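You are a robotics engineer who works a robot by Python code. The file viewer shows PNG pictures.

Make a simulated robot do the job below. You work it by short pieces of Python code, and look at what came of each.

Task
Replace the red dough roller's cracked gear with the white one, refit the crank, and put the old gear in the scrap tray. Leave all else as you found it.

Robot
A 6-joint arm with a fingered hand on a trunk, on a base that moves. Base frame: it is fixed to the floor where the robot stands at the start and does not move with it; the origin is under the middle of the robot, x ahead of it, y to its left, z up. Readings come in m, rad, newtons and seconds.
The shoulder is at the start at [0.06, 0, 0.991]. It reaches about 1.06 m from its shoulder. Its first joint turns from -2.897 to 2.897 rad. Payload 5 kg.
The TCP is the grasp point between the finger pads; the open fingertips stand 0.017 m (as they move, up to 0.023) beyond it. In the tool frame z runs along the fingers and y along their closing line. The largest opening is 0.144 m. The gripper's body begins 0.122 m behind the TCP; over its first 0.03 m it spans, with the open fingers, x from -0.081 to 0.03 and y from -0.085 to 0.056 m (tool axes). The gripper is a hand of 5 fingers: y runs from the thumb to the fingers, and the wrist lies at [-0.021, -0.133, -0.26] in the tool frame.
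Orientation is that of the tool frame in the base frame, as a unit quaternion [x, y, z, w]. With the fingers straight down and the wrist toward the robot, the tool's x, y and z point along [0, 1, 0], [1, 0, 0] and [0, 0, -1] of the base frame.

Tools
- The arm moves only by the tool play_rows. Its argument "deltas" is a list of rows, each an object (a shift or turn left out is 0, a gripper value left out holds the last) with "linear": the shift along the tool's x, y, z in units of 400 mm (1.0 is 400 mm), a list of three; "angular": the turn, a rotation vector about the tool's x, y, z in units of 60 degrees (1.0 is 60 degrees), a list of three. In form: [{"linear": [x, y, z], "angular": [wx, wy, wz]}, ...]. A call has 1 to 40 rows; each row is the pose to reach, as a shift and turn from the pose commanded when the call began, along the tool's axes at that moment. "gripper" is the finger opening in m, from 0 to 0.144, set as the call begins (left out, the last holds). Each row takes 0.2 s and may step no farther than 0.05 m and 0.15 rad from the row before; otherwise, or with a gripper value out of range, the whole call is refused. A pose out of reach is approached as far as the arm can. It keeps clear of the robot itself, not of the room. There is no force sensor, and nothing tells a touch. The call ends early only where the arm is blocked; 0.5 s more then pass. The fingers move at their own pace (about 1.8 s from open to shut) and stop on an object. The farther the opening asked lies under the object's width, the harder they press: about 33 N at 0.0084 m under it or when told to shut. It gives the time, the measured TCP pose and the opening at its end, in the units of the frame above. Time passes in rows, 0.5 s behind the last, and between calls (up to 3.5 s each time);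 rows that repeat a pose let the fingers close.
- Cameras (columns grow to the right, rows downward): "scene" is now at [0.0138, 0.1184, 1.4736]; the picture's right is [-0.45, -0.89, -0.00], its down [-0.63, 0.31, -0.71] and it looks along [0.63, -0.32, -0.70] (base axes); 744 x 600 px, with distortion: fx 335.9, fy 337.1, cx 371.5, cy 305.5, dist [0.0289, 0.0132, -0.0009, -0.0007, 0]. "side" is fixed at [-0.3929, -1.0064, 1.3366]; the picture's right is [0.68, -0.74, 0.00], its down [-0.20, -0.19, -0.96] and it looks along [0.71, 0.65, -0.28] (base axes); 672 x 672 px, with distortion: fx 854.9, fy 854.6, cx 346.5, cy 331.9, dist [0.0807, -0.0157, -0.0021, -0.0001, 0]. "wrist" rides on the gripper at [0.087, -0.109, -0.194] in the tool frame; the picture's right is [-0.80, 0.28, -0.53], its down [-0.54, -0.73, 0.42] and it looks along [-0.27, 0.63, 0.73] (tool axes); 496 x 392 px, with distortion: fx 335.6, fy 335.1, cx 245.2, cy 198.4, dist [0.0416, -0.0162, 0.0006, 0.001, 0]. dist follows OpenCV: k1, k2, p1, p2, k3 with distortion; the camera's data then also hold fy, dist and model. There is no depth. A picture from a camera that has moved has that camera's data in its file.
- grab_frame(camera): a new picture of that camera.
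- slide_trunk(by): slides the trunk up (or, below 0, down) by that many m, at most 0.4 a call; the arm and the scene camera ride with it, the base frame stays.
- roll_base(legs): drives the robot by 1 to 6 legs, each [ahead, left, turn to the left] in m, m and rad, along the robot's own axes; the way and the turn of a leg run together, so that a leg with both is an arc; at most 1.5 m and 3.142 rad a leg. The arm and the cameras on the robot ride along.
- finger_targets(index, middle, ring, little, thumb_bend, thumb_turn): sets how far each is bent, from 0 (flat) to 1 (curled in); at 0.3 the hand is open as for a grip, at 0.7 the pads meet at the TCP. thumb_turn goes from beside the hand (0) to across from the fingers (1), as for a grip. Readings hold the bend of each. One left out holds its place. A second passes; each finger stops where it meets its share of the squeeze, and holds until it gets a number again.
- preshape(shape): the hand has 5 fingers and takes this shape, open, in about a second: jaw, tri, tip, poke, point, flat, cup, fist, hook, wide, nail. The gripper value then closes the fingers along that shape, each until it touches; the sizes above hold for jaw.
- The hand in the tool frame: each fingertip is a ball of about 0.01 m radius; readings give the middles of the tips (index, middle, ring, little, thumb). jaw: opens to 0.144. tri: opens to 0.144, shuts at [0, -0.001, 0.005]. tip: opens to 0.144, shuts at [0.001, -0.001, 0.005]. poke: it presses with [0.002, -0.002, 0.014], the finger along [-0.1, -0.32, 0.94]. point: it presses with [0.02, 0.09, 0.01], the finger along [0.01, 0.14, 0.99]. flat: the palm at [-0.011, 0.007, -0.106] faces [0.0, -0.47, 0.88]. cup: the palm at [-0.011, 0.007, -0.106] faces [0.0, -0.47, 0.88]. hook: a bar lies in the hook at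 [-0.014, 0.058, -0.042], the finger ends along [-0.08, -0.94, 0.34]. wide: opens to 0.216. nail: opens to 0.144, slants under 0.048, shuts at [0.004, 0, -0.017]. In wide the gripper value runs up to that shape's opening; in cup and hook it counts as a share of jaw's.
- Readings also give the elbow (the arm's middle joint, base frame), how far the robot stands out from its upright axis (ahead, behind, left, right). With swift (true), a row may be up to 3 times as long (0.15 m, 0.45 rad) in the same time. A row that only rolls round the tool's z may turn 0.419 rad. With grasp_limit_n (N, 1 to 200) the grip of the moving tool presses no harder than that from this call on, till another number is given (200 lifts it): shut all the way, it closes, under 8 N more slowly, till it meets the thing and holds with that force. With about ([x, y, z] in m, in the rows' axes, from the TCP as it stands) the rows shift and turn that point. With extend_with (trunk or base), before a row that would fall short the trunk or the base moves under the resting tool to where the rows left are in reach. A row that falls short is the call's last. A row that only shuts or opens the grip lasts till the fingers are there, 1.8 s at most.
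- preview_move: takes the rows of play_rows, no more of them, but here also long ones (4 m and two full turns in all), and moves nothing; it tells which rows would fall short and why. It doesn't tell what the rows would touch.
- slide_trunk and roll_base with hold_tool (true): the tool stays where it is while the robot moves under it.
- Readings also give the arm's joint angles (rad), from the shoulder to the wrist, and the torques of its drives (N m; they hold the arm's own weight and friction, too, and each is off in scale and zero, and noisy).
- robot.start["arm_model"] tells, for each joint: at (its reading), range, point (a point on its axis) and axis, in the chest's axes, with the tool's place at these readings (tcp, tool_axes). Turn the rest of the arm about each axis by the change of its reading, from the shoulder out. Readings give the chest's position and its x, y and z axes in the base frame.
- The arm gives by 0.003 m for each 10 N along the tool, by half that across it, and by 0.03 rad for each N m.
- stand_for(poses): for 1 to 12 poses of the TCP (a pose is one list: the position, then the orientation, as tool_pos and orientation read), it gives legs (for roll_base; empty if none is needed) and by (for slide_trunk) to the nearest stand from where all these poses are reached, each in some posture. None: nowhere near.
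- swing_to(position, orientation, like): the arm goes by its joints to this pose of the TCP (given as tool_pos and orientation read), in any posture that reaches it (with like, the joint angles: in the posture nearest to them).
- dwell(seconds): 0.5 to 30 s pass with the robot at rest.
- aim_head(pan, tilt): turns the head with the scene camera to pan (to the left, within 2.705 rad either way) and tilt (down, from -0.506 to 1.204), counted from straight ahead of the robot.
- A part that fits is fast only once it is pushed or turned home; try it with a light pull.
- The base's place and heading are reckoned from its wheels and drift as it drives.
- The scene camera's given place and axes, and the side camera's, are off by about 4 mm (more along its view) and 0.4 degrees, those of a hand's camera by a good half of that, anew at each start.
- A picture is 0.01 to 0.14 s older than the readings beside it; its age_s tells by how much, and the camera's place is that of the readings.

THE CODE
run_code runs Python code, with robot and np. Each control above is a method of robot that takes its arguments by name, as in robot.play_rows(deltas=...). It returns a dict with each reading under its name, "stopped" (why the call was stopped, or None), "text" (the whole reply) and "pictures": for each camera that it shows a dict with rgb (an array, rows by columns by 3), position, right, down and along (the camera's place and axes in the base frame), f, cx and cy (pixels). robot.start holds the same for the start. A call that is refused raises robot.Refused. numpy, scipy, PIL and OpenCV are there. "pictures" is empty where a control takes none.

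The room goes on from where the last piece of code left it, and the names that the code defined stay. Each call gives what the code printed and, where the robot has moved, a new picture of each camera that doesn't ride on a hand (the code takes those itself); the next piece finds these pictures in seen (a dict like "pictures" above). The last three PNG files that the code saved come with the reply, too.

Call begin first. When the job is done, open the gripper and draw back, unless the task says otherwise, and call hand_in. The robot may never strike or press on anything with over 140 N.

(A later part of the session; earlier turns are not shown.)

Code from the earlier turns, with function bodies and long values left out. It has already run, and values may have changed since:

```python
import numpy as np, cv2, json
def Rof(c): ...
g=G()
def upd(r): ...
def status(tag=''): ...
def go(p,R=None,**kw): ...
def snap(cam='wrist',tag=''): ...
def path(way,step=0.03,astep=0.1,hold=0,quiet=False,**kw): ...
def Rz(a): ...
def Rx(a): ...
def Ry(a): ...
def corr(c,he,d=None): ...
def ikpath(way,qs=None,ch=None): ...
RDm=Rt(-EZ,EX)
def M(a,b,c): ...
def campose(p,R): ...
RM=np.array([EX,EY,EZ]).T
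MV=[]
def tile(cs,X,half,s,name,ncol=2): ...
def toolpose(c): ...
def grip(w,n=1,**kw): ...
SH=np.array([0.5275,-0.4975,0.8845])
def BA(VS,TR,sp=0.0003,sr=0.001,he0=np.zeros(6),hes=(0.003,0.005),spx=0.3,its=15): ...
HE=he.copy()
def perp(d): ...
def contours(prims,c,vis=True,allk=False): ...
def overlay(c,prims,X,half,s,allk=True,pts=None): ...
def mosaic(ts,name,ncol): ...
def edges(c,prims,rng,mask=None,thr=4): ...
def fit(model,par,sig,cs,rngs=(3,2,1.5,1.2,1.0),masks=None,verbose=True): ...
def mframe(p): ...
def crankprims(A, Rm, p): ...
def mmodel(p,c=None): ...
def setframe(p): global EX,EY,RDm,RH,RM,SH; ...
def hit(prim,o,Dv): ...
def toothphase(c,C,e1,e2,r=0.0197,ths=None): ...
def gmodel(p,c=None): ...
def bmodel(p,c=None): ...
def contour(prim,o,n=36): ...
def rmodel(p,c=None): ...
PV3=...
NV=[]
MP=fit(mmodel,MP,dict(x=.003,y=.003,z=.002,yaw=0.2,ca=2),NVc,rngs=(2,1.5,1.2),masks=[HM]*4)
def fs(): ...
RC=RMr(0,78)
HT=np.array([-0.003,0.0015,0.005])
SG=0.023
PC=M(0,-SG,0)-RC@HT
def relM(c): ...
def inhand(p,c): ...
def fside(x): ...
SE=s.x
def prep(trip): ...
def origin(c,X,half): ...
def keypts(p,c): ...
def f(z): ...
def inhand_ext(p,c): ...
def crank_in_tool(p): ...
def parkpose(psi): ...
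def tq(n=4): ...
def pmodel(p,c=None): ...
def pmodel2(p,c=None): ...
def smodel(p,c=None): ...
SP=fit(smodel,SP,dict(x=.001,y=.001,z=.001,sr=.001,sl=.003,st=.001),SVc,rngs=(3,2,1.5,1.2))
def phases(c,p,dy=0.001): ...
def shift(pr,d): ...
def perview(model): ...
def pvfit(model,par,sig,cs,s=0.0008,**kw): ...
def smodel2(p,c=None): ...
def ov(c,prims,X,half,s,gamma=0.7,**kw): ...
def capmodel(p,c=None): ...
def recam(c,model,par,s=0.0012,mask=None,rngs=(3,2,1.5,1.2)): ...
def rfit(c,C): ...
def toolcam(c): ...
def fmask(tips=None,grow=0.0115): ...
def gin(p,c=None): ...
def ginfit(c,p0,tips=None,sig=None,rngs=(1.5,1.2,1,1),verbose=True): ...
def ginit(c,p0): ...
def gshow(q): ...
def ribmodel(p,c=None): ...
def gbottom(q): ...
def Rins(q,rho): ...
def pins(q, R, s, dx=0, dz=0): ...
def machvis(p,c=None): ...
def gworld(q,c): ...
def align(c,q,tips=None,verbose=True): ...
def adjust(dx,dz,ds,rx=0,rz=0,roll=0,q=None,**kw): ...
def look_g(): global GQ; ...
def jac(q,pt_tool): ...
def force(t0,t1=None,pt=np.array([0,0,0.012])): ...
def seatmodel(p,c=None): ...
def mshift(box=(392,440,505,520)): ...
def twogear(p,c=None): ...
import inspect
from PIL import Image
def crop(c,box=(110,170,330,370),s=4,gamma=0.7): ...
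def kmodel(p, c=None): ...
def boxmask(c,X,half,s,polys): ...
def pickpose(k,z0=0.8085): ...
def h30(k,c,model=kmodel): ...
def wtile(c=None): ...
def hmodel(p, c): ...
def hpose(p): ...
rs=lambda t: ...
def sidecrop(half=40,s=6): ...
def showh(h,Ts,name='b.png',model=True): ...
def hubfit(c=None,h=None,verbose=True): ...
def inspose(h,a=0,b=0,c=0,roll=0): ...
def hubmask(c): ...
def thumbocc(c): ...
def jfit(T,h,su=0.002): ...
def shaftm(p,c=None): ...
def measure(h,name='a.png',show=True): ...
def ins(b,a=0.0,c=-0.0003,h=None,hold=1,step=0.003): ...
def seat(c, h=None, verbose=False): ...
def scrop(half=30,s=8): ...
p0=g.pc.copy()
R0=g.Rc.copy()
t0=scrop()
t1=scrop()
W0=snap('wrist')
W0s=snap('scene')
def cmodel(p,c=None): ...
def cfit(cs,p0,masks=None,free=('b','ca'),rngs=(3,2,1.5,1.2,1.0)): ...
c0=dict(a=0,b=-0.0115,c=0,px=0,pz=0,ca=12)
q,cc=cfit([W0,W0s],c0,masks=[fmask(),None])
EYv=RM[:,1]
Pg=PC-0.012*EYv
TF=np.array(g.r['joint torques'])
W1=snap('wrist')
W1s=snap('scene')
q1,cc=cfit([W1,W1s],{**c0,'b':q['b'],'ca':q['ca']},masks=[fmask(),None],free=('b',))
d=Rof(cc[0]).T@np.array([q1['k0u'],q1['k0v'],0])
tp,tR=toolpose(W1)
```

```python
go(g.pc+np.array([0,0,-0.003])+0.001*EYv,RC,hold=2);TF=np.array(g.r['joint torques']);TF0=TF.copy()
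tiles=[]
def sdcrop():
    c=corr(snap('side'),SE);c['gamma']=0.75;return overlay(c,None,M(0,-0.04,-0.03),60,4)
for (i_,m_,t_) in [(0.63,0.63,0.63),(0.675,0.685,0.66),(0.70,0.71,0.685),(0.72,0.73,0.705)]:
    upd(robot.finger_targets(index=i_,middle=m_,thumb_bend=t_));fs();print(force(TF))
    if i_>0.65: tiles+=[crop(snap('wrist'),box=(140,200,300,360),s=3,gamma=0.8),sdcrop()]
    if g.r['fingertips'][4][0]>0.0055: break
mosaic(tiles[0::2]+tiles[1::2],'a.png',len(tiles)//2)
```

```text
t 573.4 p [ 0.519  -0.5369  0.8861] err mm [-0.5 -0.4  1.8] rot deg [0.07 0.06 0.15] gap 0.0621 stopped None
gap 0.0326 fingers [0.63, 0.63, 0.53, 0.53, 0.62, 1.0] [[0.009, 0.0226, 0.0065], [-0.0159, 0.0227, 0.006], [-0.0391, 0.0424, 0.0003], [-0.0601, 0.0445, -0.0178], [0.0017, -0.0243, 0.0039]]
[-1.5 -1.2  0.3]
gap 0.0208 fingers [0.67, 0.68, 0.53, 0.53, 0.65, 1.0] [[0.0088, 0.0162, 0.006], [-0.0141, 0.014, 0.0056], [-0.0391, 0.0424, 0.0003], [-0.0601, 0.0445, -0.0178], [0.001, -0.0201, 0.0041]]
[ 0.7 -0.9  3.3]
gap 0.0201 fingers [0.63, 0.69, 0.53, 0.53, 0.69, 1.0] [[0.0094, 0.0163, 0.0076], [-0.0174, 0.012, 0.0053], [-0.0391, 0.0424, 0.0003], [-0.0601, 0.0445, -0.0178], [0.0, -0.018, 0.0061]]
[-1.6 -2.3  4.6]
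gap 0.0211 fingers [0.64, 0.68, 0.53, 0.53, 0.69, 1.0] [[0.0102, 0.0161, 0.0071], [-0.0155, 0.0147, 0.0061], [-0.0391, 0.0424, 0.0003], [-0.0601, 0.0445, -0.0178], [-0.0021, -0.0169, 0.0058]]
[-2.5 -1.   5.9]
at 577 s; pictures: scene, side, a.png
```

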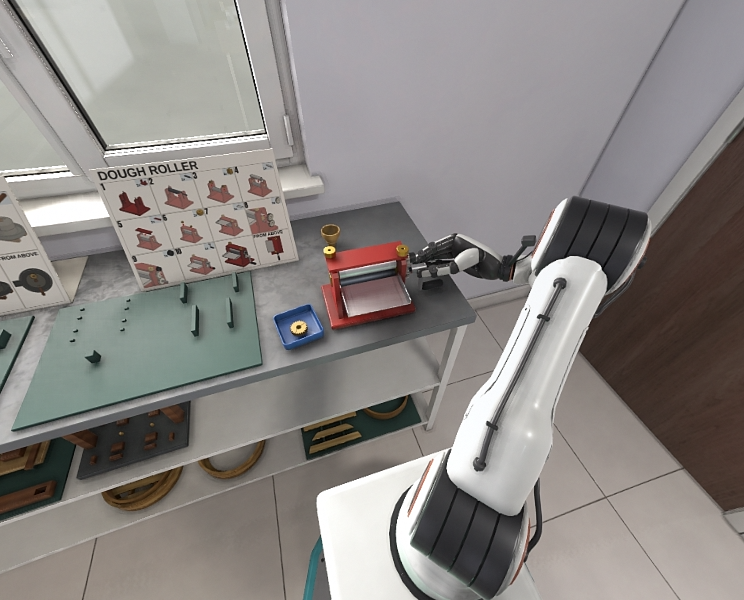

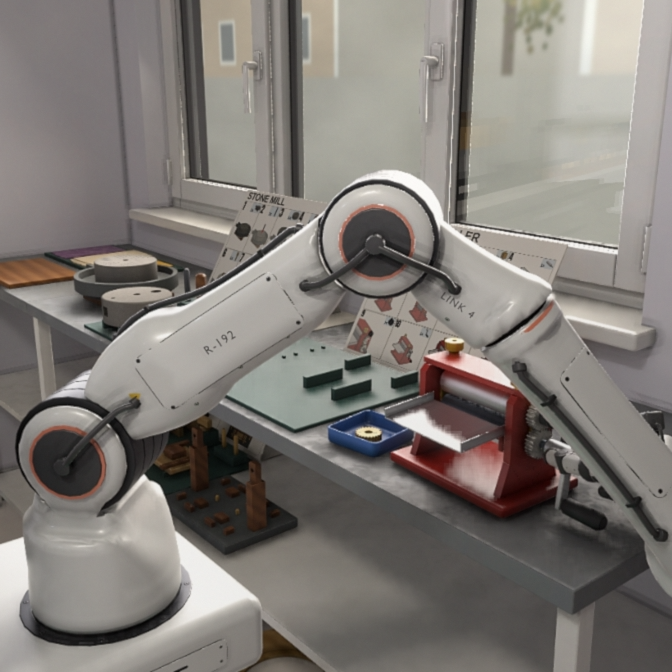

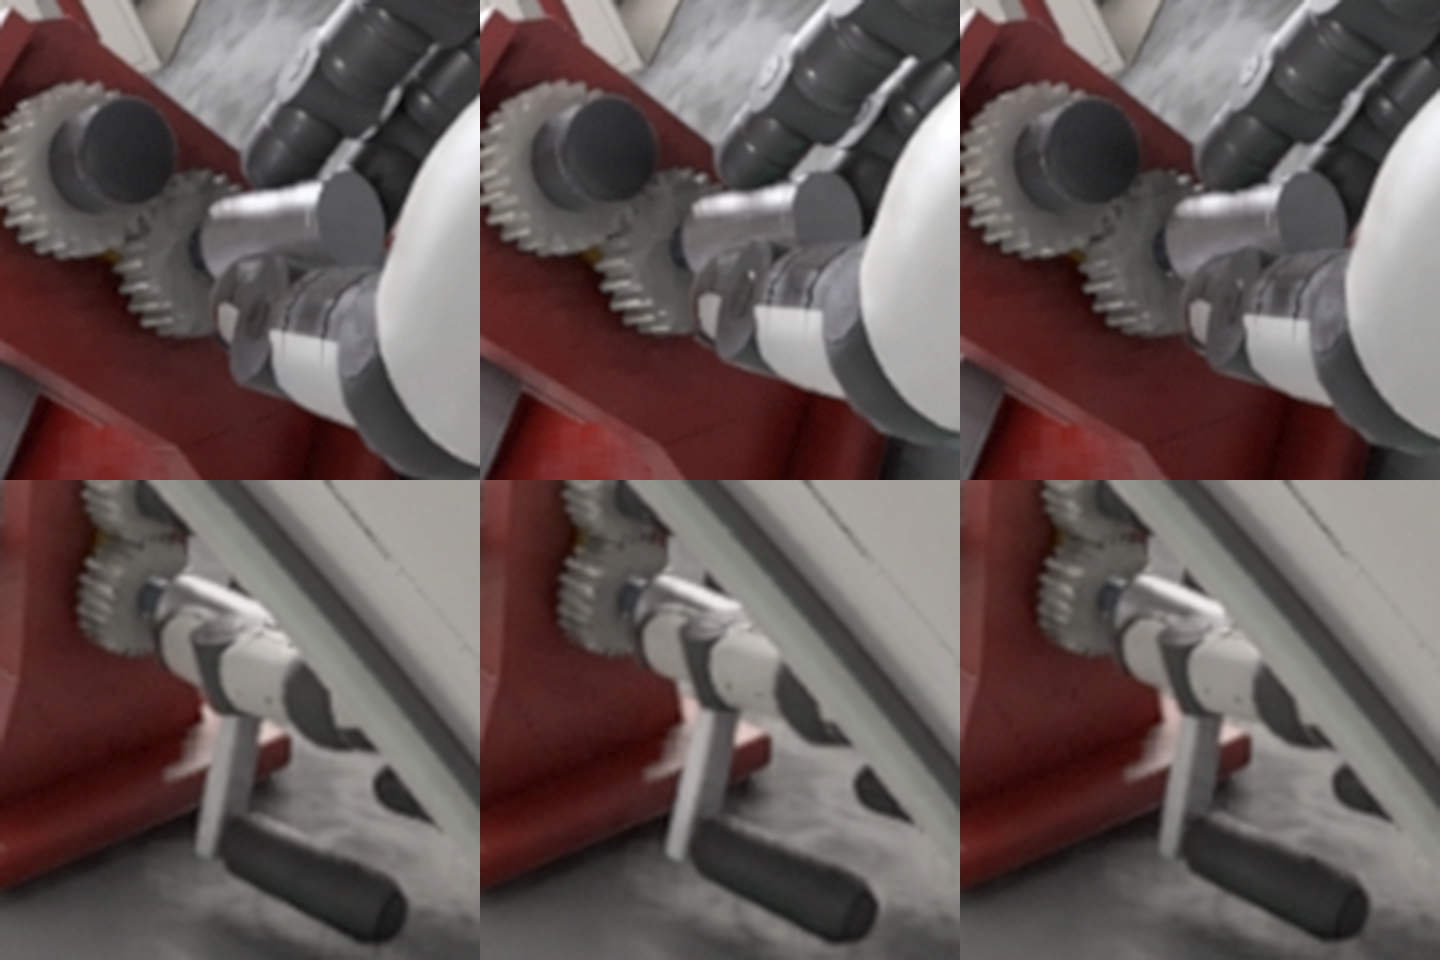

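```python
go(g.pc+np.array([0,0,0.002])-0.0005*RM[:,0],RC,hold=2);print(force(TF));fs()
def handlefit(p0):
    cs=[snap('side'),snap('scene')];cc=[corr(cs[0],SE),dict(cs[1])]
    for i,c in enumerate(cc): c['key']='k%d'%(i+1);c['gamma']=0.75
    p={**p0,'k1u':SO[0],'k1v':SO[1],'k2u':SO[2],'k2v':SO[3]}
    mod=lambda p,c:[cmodel(p,c)[2][:4]+('bs',)]
    r=fit(mod,p,dict(b=0.003,ca=8),cc,rngs=(3,2,1.5,1.2),verbose=False);print('b %.1f ca %.1f'%(r['b']*1000,r['ca']));return r,cc
SO=[0,0,q['k1u'],q['k1v']]
r,cc=handlefit({**c0,'b':-0.013,'ca':8})
mosaic([overlay(cc[0],cmodel(r,cc[0]),M(0,-0.04,-0.03),64,5),overlay(cc[1],cmodel(r,cc[1]),M(0,-0.04,-0.02),32,10)],'a.png',2)
```

```text
t 578.0 p [ 0.5181 -0.5366  0.8891] err mm [-0.9 -0.1  2.8] rot deg [ 0.25 -0.    0.22] gap 0.0211 stopped None
[-3.5 -0.2  2.9]
gap 0.0211 fingers [0.64, 0.67, 0.53, 0.53, 0.69, 1.0] [[0.0102, 0.0161, 0.0071], [-0.0155, 0.0147, 0.0061], [-0.0391, 0.0424, 0.0003], [-0.0601, 0.0445, -0.0178], [-0.0031, -0.0172, 0.0059]]
b -11.9 ca 6.2
at 578 s; pictures: scene, side, a.png
```

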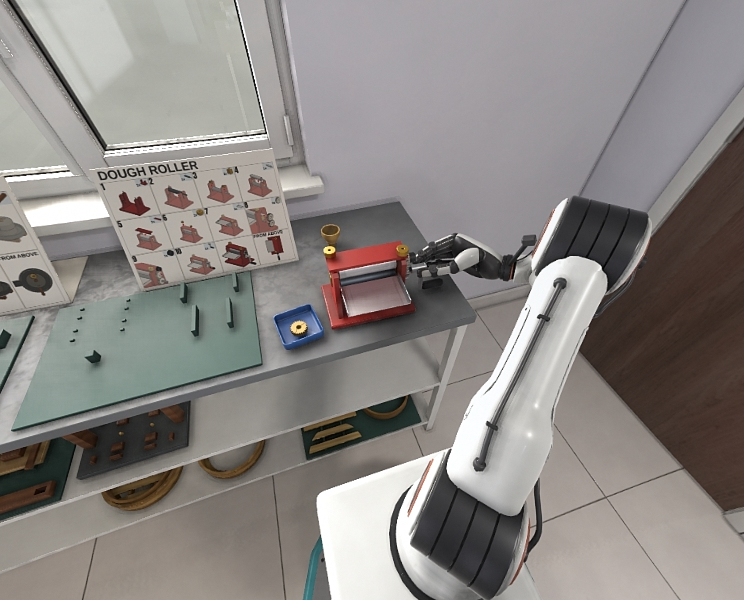

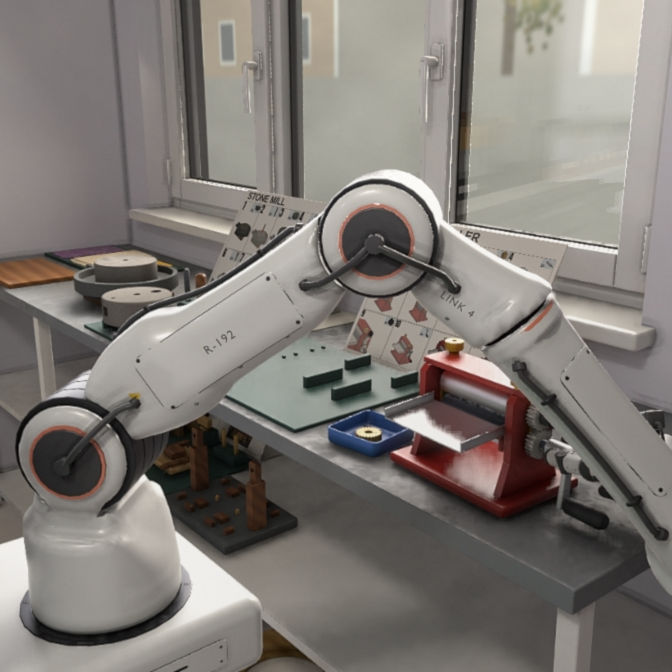

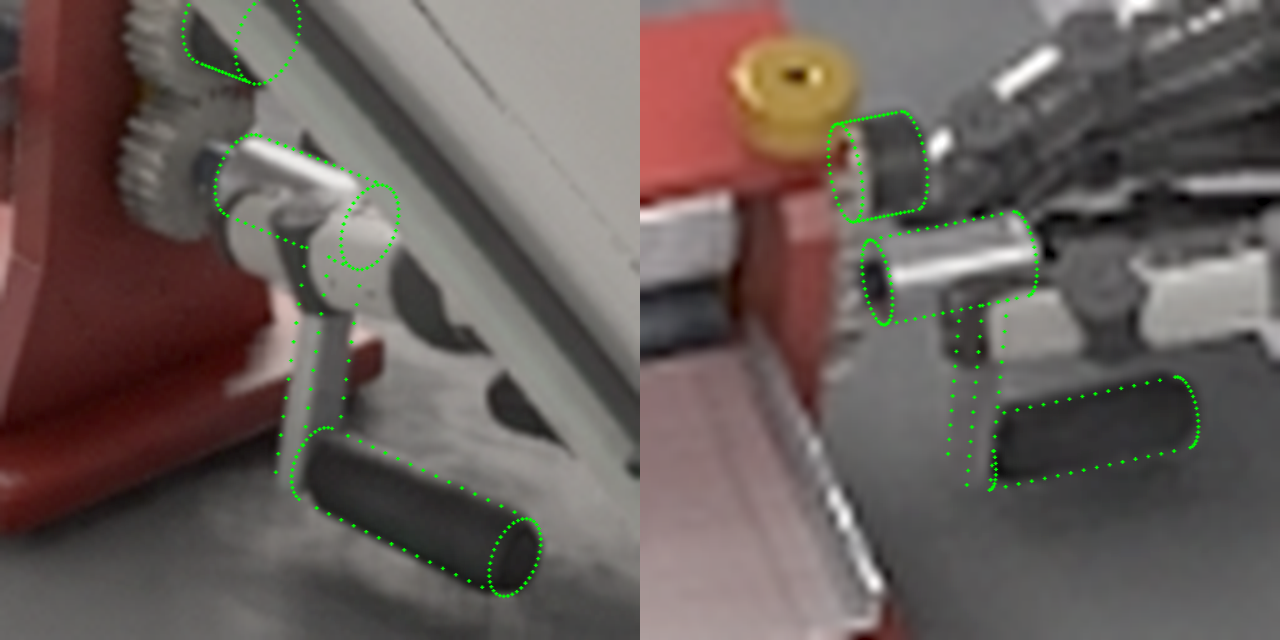

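```python
Rr=RM@Ry(-6.3)@RM.T
pB=SH+Rr@(g.pc-SH)+RM@np.array([-0.001,0,0.0008]);RB=Rr@RC
go(pB,RB,astep=0.03,hold=2);print(force(TF));fs();r,cc=handlefit({**r,'ca':1})
def slide(s,hold=2):
    global r,cc
    go(pB+s*EYv,RB,step=0.003,hold=hold,quiet=True);F=force(TF)
    print('cmd %+.1f tool %+.1f'%(s*1000,(g.p-pB)@EYv*1000),F,'gap',g.r['finger_gap'],end='  ');r,cc=handlefit(r);return F
for s in (0.002,0.004,0.006,0.004,0.002,0.0005):
    slide(s)
fs()
```

```text
t 579.3 p [ 0.5181 -0.5372  0.8886] err mm [ 0.4 -1.   1.8] rot deg [ 0.17 -0.16  0.31] gap 0.0211 stopped None
[-2.5 -2.1 -0.4]
gap 0.0211 fingers [0.64, 0.67, 0.53, 0.53, 0.69, 1.0] [[0.0102, 0.0161, 0.0071], [-0.0162, 0.0156, 0.0057], [-0.0391, 0.0424, 0.0003], [-0.0601, 0.0445, -0.0178], [-0.0038, -0.0171, 0.0062]]
b -12.3 ca -1.6
cmd +2.0 tool +1.1 [-2.6 -2.8 -0.1] gap 0.0211  b -10.7 ca -1.6
cmd +4.0 tool +4.2 [-0.7 -1.7 -0.5] gap 0.021  b -8.2 ca -1.9
cmd +6.0 tool +5.5 [-1.9 -1.5 -0.3] gap 0.0211  b -6.4 ca -1.9
cmd +4.0 tool +3.6 [-1.3 -1.3  0. ] gap 0.0211  b -7.4 ca -1.8
cmd +2.0 tool +0.8 [-1.3 -1.6  0.1] gap 0.021  b -10.5 ca -1.7
cmd +0.5 tool -0.2 [-1.7 -0.5  0.4] gap 0.0211  b -11.6 ca -2.0
gap 0.0211 fingers [0.64, 0.67, 0.53, 0.53, 0.69, 1.0] [[0.0102, 0.0161, 0.0071], [-0.0162, 0.0156, 0.0057], [-0.0391, 0.0424, 0.0003], [-0.0601, 0.0445, -0.0178], [-0.0042, -0.0159, 0.0053]]
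at 584 s; pictures: scene, side
```

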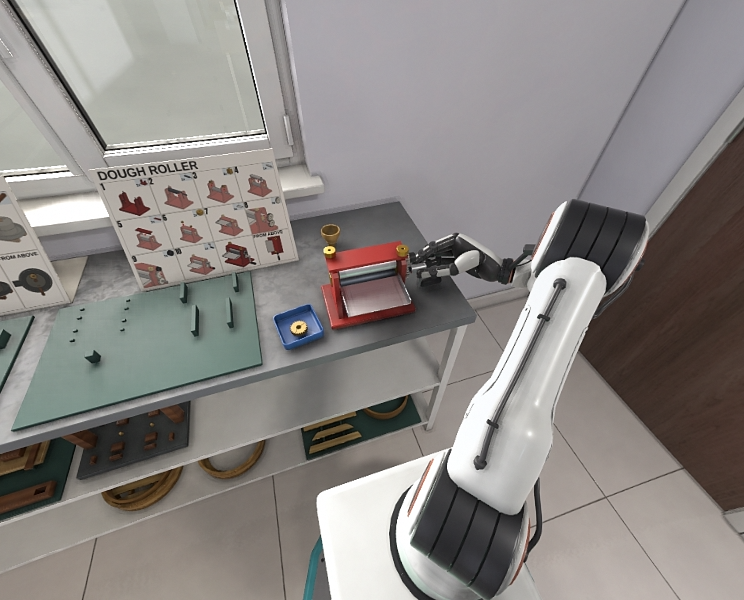

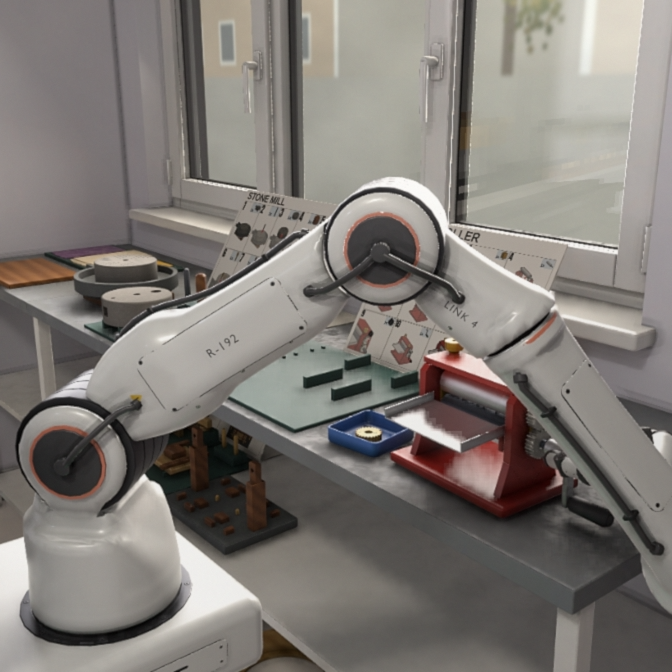

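```python
for s in (0.004,0.007,0.009,0.0105,0.012,0.0135,0.015,0.0165,0.018,0.0195):
    F=slide(s)
    if F[1]<-12.5 or g.r['finger_gap']<0.017: break
sP=s;fs()
W2=snap('wrist')
mosaic([crop(W2,box=(140,200,300,360),s=4,gamma=0.8),overlay(cc[0],cmodel(r,cc[0]),M(0,-0.04,-0.03),64,5)],'a.png',2)
```

```text
cmd +4.0 tool +2.8 [-2.2 -2.6  0. ] gap 0.0211  b -9.5 ca -2.5
cmd +7.0 tool +6.5 [-1.5 -2.2 -0.5] gap 0.0211  b -5.9 ca -3.0
cmd +9.0 tool +9.7 [-0.8 -1.7 -0.7] gap 0.0211  b -3.7 ca -3.2
cmd +10.5 tool +9.8 [-0.4 -0.  -0.3] gap 0.0211  b -2.3 ca -3.5
cmd +12.0 tool +10.3 [-2.4 -1.6  0.4] gap 0.021  b -2.1 ca -3.4
cmd +13.5 tool +11.2 [-2.2 -3.5  2. ] gap 0.021  b -1.0 ca -3.7
cmd +15.0 tool +11.1 [-1.6 -6.5  2.2] gap 0.0206  b -0.1 ca -3.8
cmd +16.5 tool +13.4 [-1.2 -7.6  0.4] gap 0.021  b 0.6 ca -4.1
cmd +18.0 tool +14.0 [ -2.1 -10.1   1.6] gap 0.0208  b 1.0 ca -4.3
cmd +19.5 tool +14.1 [ -0.2 -12.6   1.2] gap 0.0208  b 1.0 ca -4.4
gap 0.0208 fingers [0.64, 0.67, 0.53, 0.53, 0.69, 1.0] [[0.0102, 0.0161, 0.0071], [-0.0153, 0.0158, 0.0059], [-0.0391, 0.0424, 0.0003], [-0.0601, 0.0445, -0.0178], [-0.0051, -0.0162, 0.0052]]
at 591 s; pictures: scene, side, a.png
```

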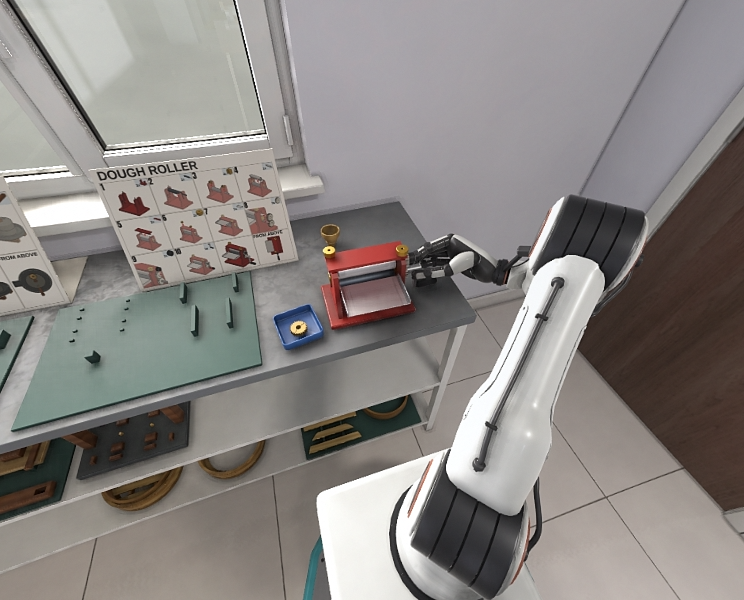

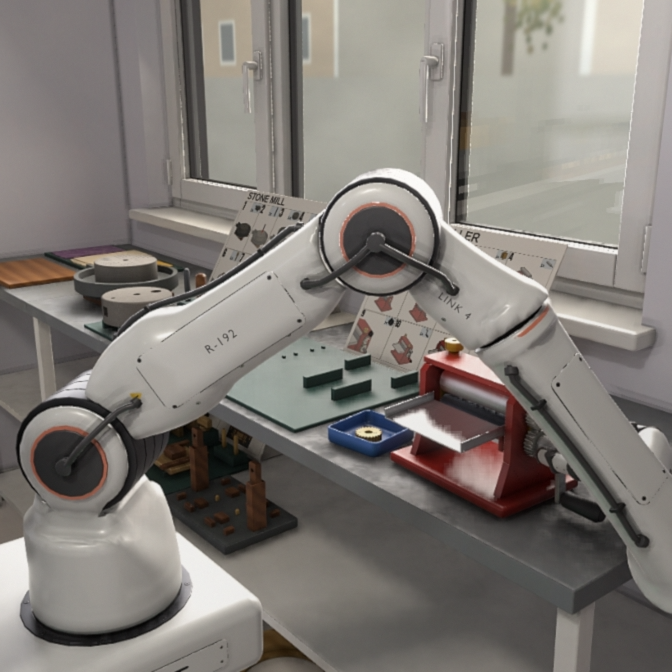

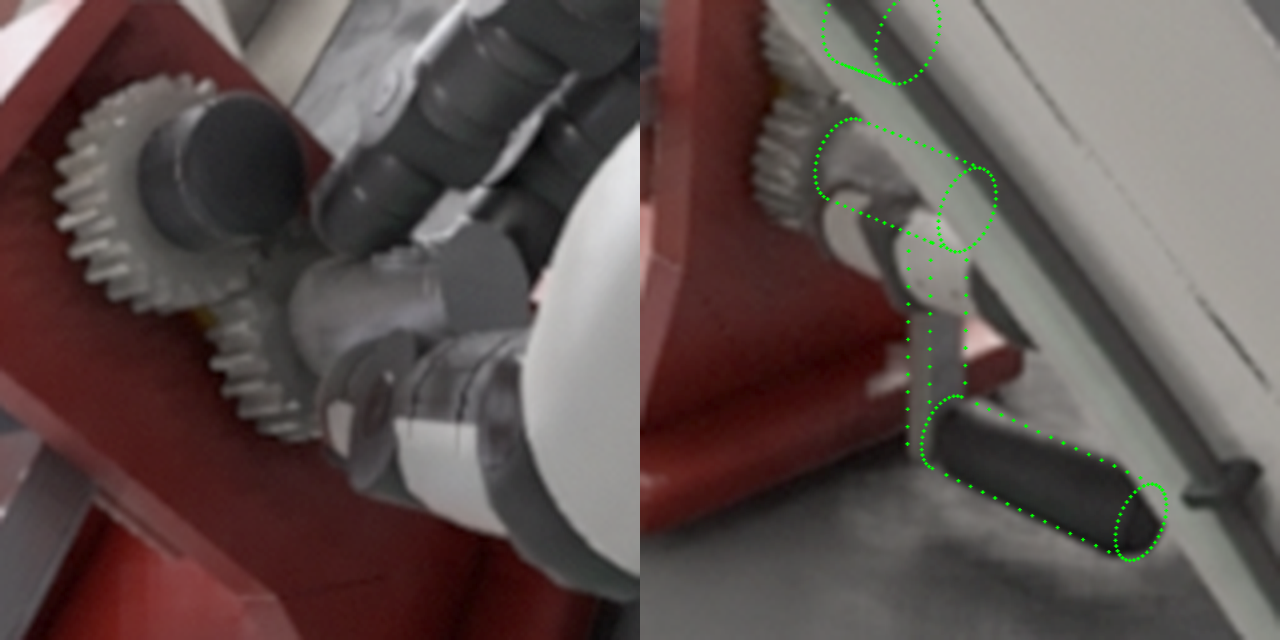

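```python
for s in (0.017,0.015,0.0135,0.012,0.011,0.010,0.009):
    F=slide(s,hold=3)
    if F[1]>2.0 or r['b']<-0.003: break
fs();W3=snap('wrist')
mosaic([crop(W2,box=(140,200,300,360),s=4,gamma=0.8),crop(W3,box=(140,200,300,360),s=4,gamma=0.8)],'a.png',2)
```

```text
cmd +17.0 tool +13.9 [-0.4 -8.2 -0.4] gap 0.0208  b 0.8 ca -4.4
cmd +15.0 tool +14.8 [ 0.1 -3.8  1.9] gap 0.0208  b 1.2 ca -4.5
cmd +13.5 tool +14.5 [-0.2 -1.5  1. ] gap 0.0208  b 1.1 ca -4.5
cmd +12.0 tool +14.4 [0.2 0.3 1. ] gap 0.0207  b 1.2 ca -4.5
cmd +11.0 tool +12.4 [-0.9  3.5  2.8] gap 0.0207  b 0.6 ca -4.4
gap 0.0207 fingers [0.64, 0.66, 0.53, 0.53, 0.69, 1.0] [[0.0097, 0.0172, 0.0081], [-0.0163, 0.017, 0.0064], [-0.0391, 0.0424, 0.0003], [-0.0601, 0.0445, -0.0178], [-0.0051, -0.0162, 0.0052]]
at 596 s; pictures: scene, side, a.png
```

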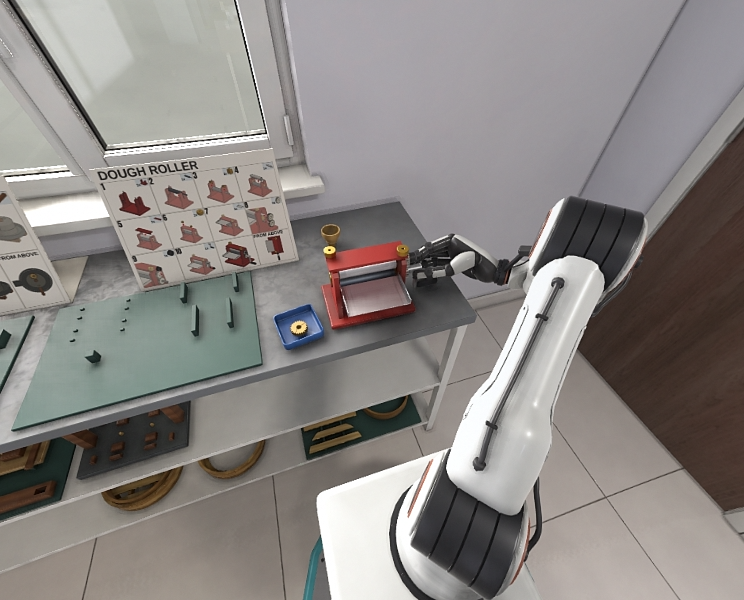

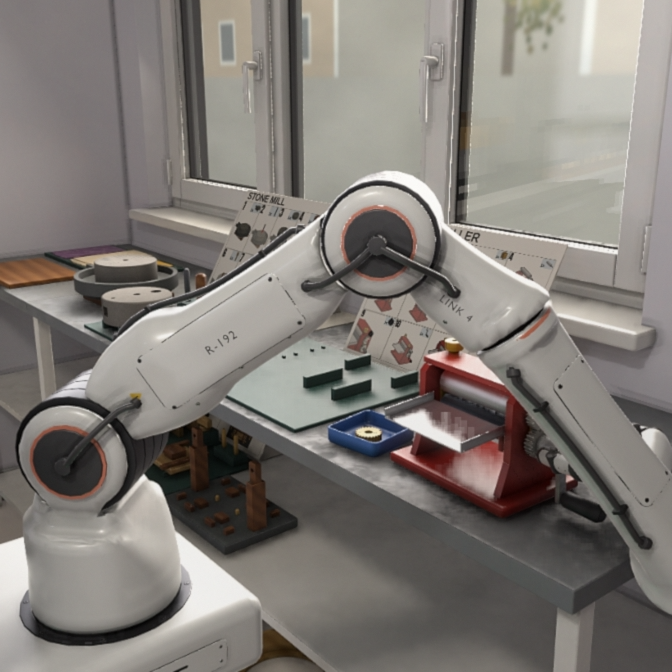

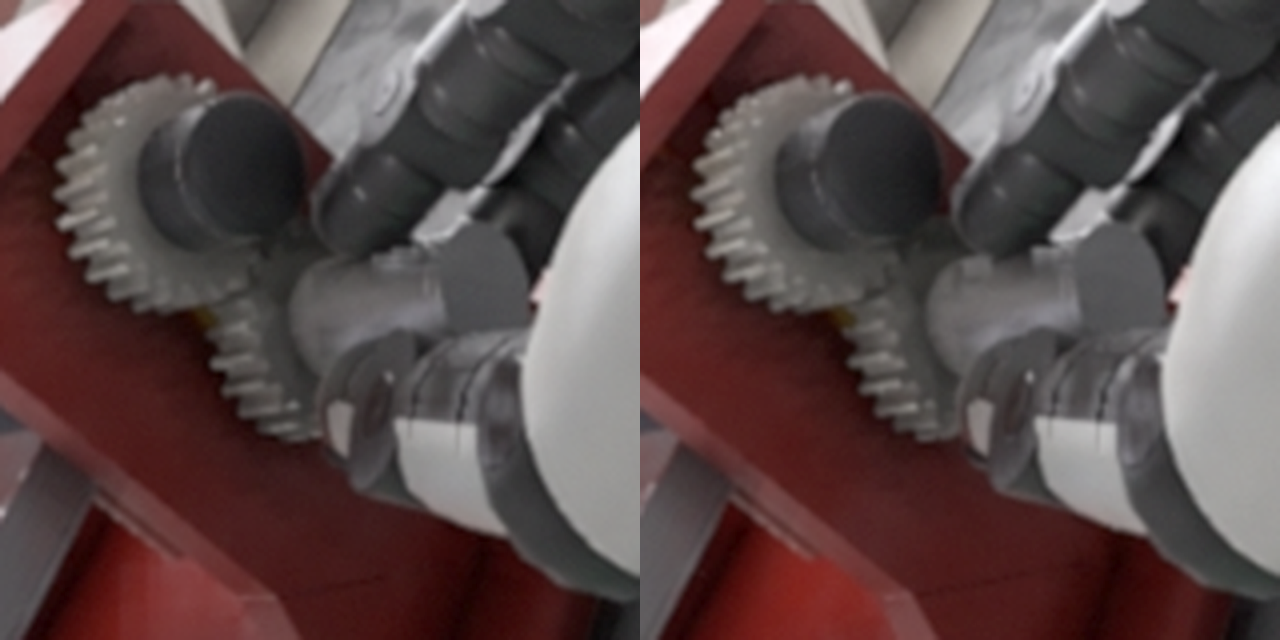

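```python
for s in (0.014,0.017,0.0185,0.015): slide(s)
for (i_,m_,t_) in [(0.68,0.69,0.675),(0.655,0.665,0.655),(0.62,0.62,0.62),(0.53,0.53,0.53)]:
    upd(robot.finger_targets(index=i_,middle=m_,thumb_bend=t_));print(force(TF),g.r['finger_gap'],end=' ');r,cc=handlefit(r)
fs();W4=snap('wrist')
go(pB-0.02*EYv+np.array([0,0,0.002]),RB,step=0.006,hold=1);print(force(TF));r,cc=handlefit(r)
go(pB-0.075*EYv+np.array([0,0,0.02]),RB,step=0.01,hold=1);print(force(TF));r,cc=handlefit(r)
W5=snap('wrist')
mosaic([crop(W4,box=(140,200,300,360),s=4,gamma=0.8),crop(W5,box=(70,200,230,360),s=4,gamma=0.8)],'a.png',2)
```

```text
cmd +14.0 tool +12.7 [-1.9 -3.6  3. ] gap 0.0211  b 0.6 ca -4.9
cmd +17.0 tool +12.8 [-0.3 -6.7  2.4] gap 0.0211  b 1.1 ca -4.9
cmd +18.5 tool +13.0 [-0.4 -8.2  2.2] gap 0.0211  b 1.0 ca -4.8
cmd +15.0 tool +12.8 [-1.7 -4.2  2.9] gap 0.0207  b 1.1 ca -4.6
[10.4 -1.5 -2.5] 0.023 b 0.9 ca 1.7
[-0.2 -1.8  0.7] 0.0325 b 3.2 ca -1.9
[-0.8 -1.2  0.2] 0.0367 b 4.2 ca -1.7
[-0.6 -1.7  0.1] 0.0678 b 2.9 ca -1.3
gap 0.0678 fingers [0.53, 0.53, 0.53, 0.53, 0.54, 1.0] [[0.0077, 0.0415, 0.0056], [-0.0155, 0.0403, 0.005], [-0.0391, 0.0424, 0.0003], [-0.0601, 0.0445, -0.0178], [-0.0099, -0.0396, 0.0027]]
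 t 604.9 p [ 0.5128 -0.5562  0.8909] err mm [-1.5 -0.3  2.1] rot deg [ 0.17 -0.16  0.31] gap 0.0679 stopped None
[-0.5 -0.1 -0. ]
b 0.9 ca -2.3
 t 606.7 p [ 0.5045 -0.6106  0.9093] err mm [-0.3 -0.5  2.5] rot deg [ 0.17 -0.16  0.31] gap 0.0679 stopped None
[-2.   0.4 -0.7]
b 0.4 ca -2.2
at 607 s; pictures: scene, side, a.png
```

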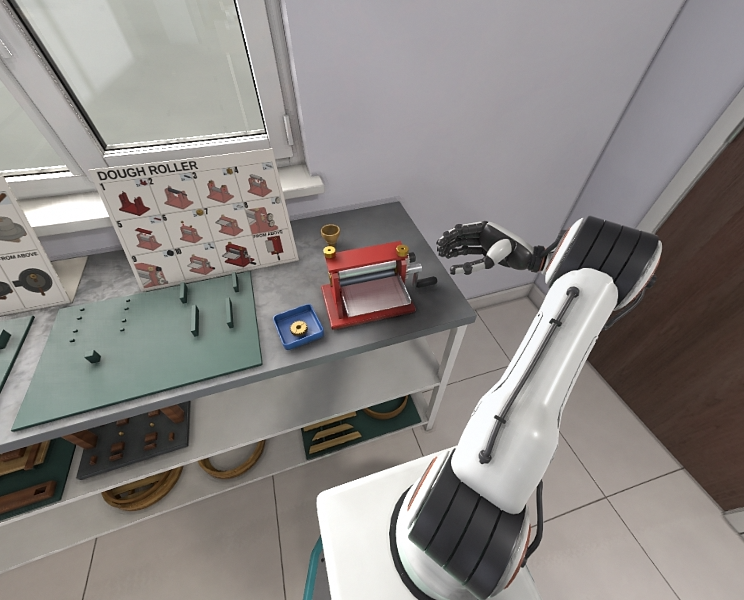

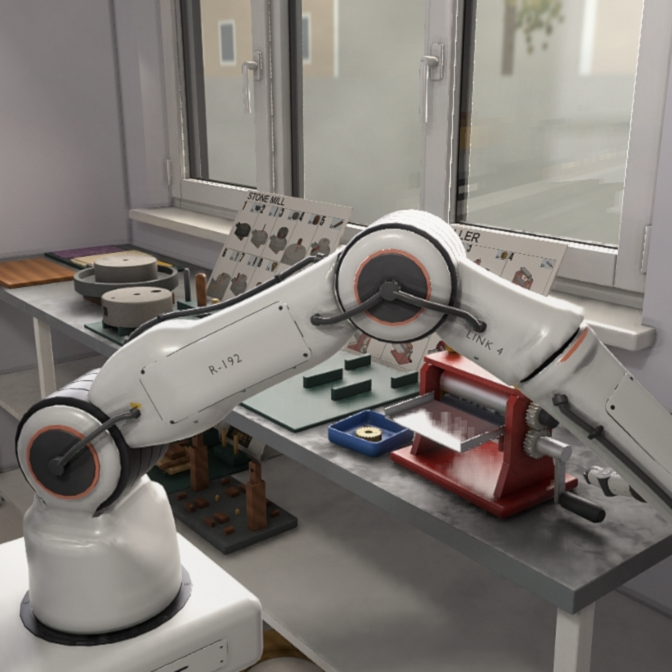

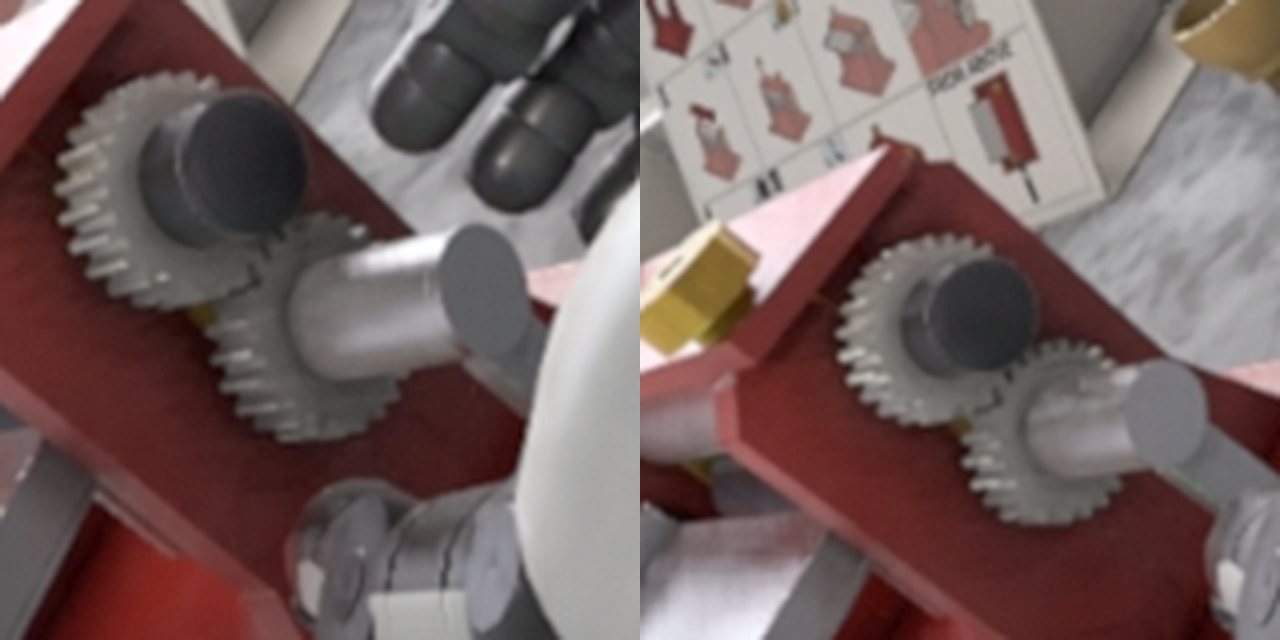

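```python
upd(robot.preshape(shape='jaw'));grip(0.062,2)
FV=[]
for k in (3,2,0,1):
    go(*PV3[k],step=0.015,astep=0.08,hold=2,quiet=True);FV.append((k,snap('wrist')))
FV=[c for k,c in sorted(FV,key=lambda t:t[0])]
Fd=snap('side');Fs=snap('scene')
fm=fmask()
p0_=dict(a=0,b=0,c=0,px=0,pz=0,ca=-1)
print('before',end=' ');qN,cN=cfit(NV,p0_,masks=[fm]*4,free=('b','ca','px','pz','a','c'))
print('after',end=' ');qF,cF=cfit(FV,p0_,masks=[fm]*4,free=('b','ca','px','pz','a','c'))
Xc=M(0,-0.015,0.005)
mosaic([overlay(c,None,Xc,65,3) for c in cN]+[overlay(c,None,Xc,65,3) for c in cF]+[overlay(c,cmodel(qF,c),Xc,65,3) for c in cF],'a.png',4)
print('machine shift mm',mshift())
```

```text
before {'b': -0.28, 'ca': -0.47, 'px': 0.02, 'pz': 0.9, 'a': 0.2, 'c': -0.82}
after {'b': 0.57, 'ca': -3.2, 'px': -0.59, 'pz': -0.86, 'a': -0.04, 'c': -1.04}
machine shift mm [-0.04  0.14]
at 618 s; pictures: scene, side, a.png
```

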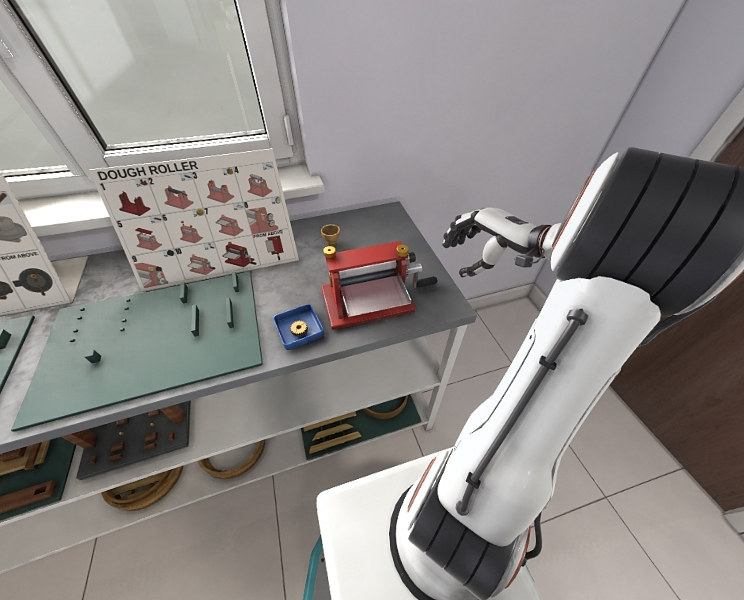

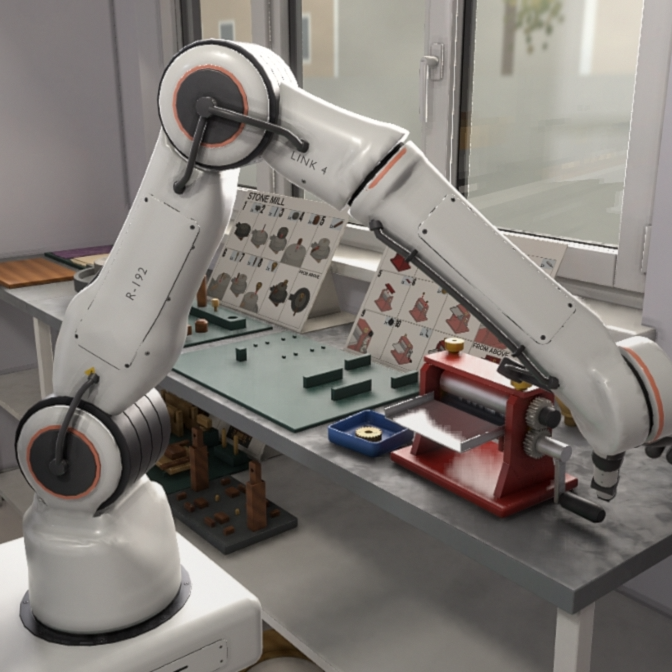

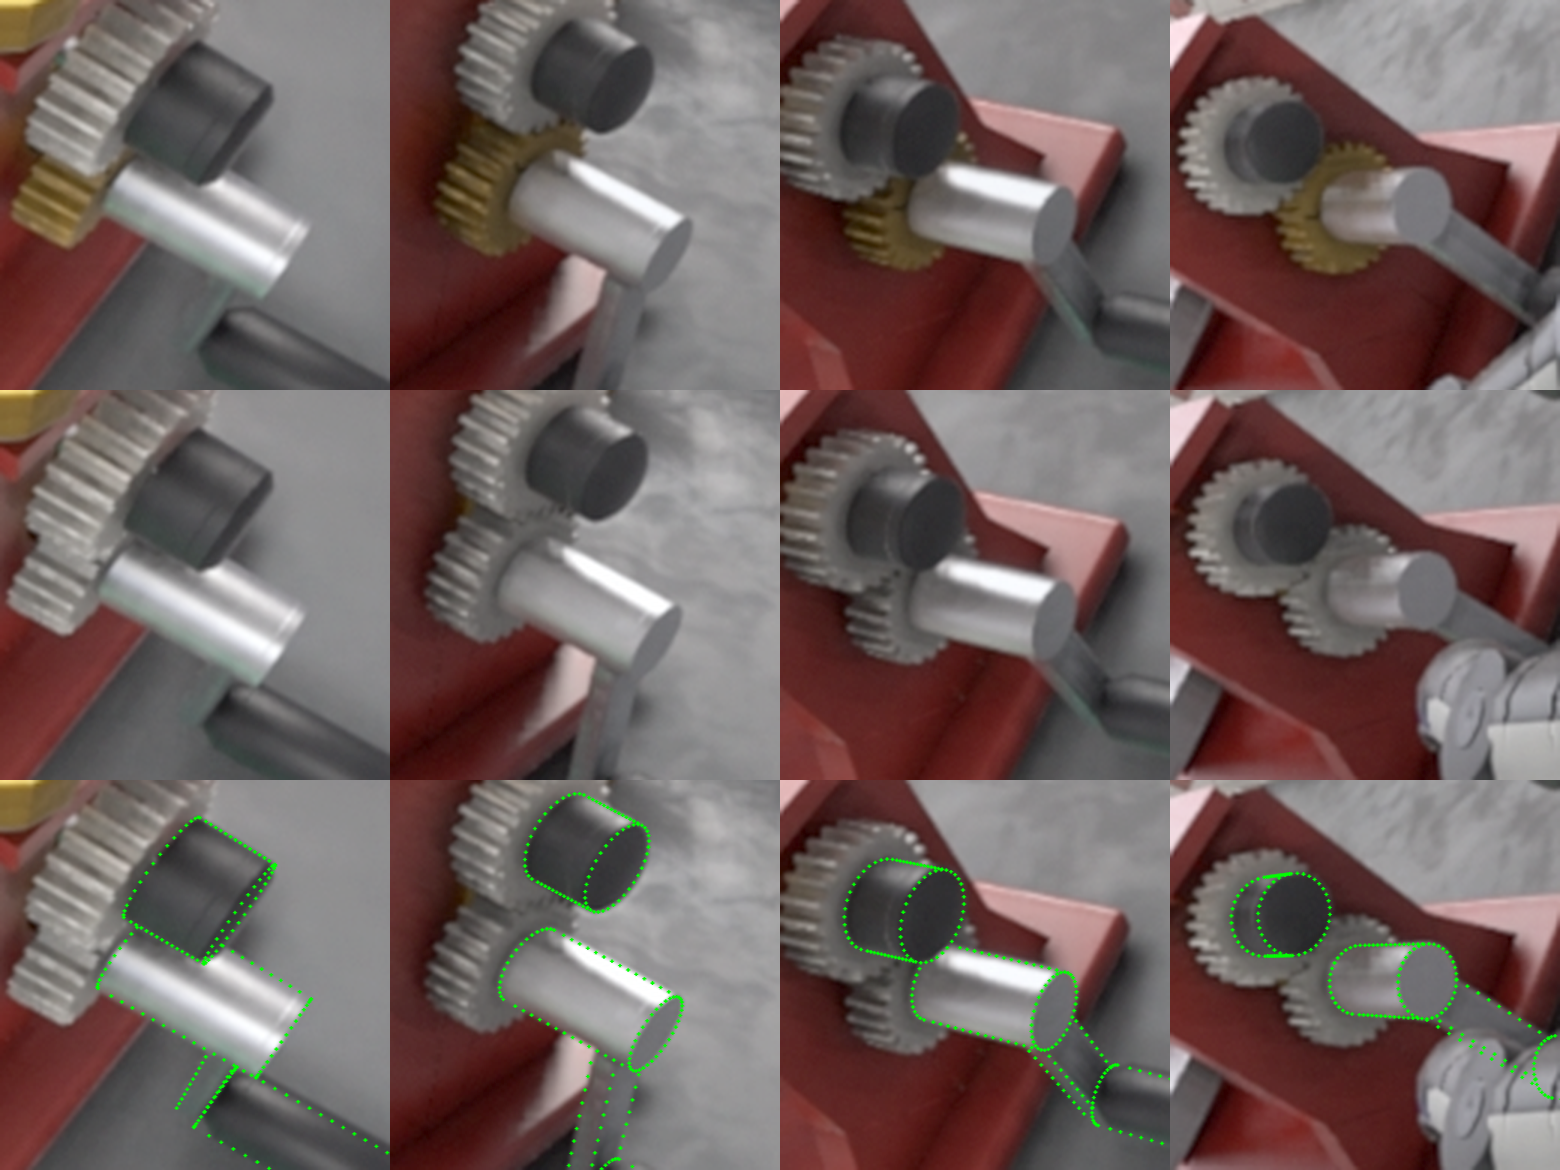

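```python
way=[(np.array([0.50,-0.66,1.02]),RDm),(np.array([0.50,-0.66,1.17]),RDm)]
ikpath(way);path(way,step=0.025,hold=1)
grip(0.10,2);upd(robot.aim_head(pan=0.15,tilt=0.8));upd(robot.dwell(seconds=3));status()
Fd=snap('side');Fs=snap('scene');S0=robot.start['pictures']['side']['rgb']
box=(0,170,672,620)
cr=lambda im:np.array(Image.fromarray(im).crop(box).resize((1344,900),Image.LANCZOS))
Image.fromarray(cr(S0)).save('a.png');Image.fromarray(cr(Fd['rgb'])).save('b.png')
r,cc=handlefit(r);print(mshift())
```

```text
[ 0.5  -0.66  1.02] q [ 0.68  0.17  0.    1.62  0.22  1.02 -1.16] e 0.0000  min|q6| 0.99 elbow [ 0.09 -0.36  1.33] wrist [ 0.36 -0.66  1.28]
[ 0.5  -0.66  1.17] q [ 0.68  0.2   0.    1.22 -0.01  1.43 -1.11] e 0.0000  min|q6| 1.15 elbow [ 0.09 -0.36  1.33] wrist [ 0.36 -0.66  1.43]
 t 620.5 p [ 0.4994 -0.6595  1.171 ] err mm [-0.6  0.5  1. ] rot deg [0.1  0.24 0.42] gap 0.0623 stopped None
 t 626.1 p [ 0.4994 -0.6598  1.1709] err mm [-0.6  0.2  0.9] rot deg [0.1  0.24 0.42] gap 0.1005 stopped None
b -0.2 ca -1.8
[-0.02  0.21]
at 626 s; pictures: scene, side, a.png, b.png
```

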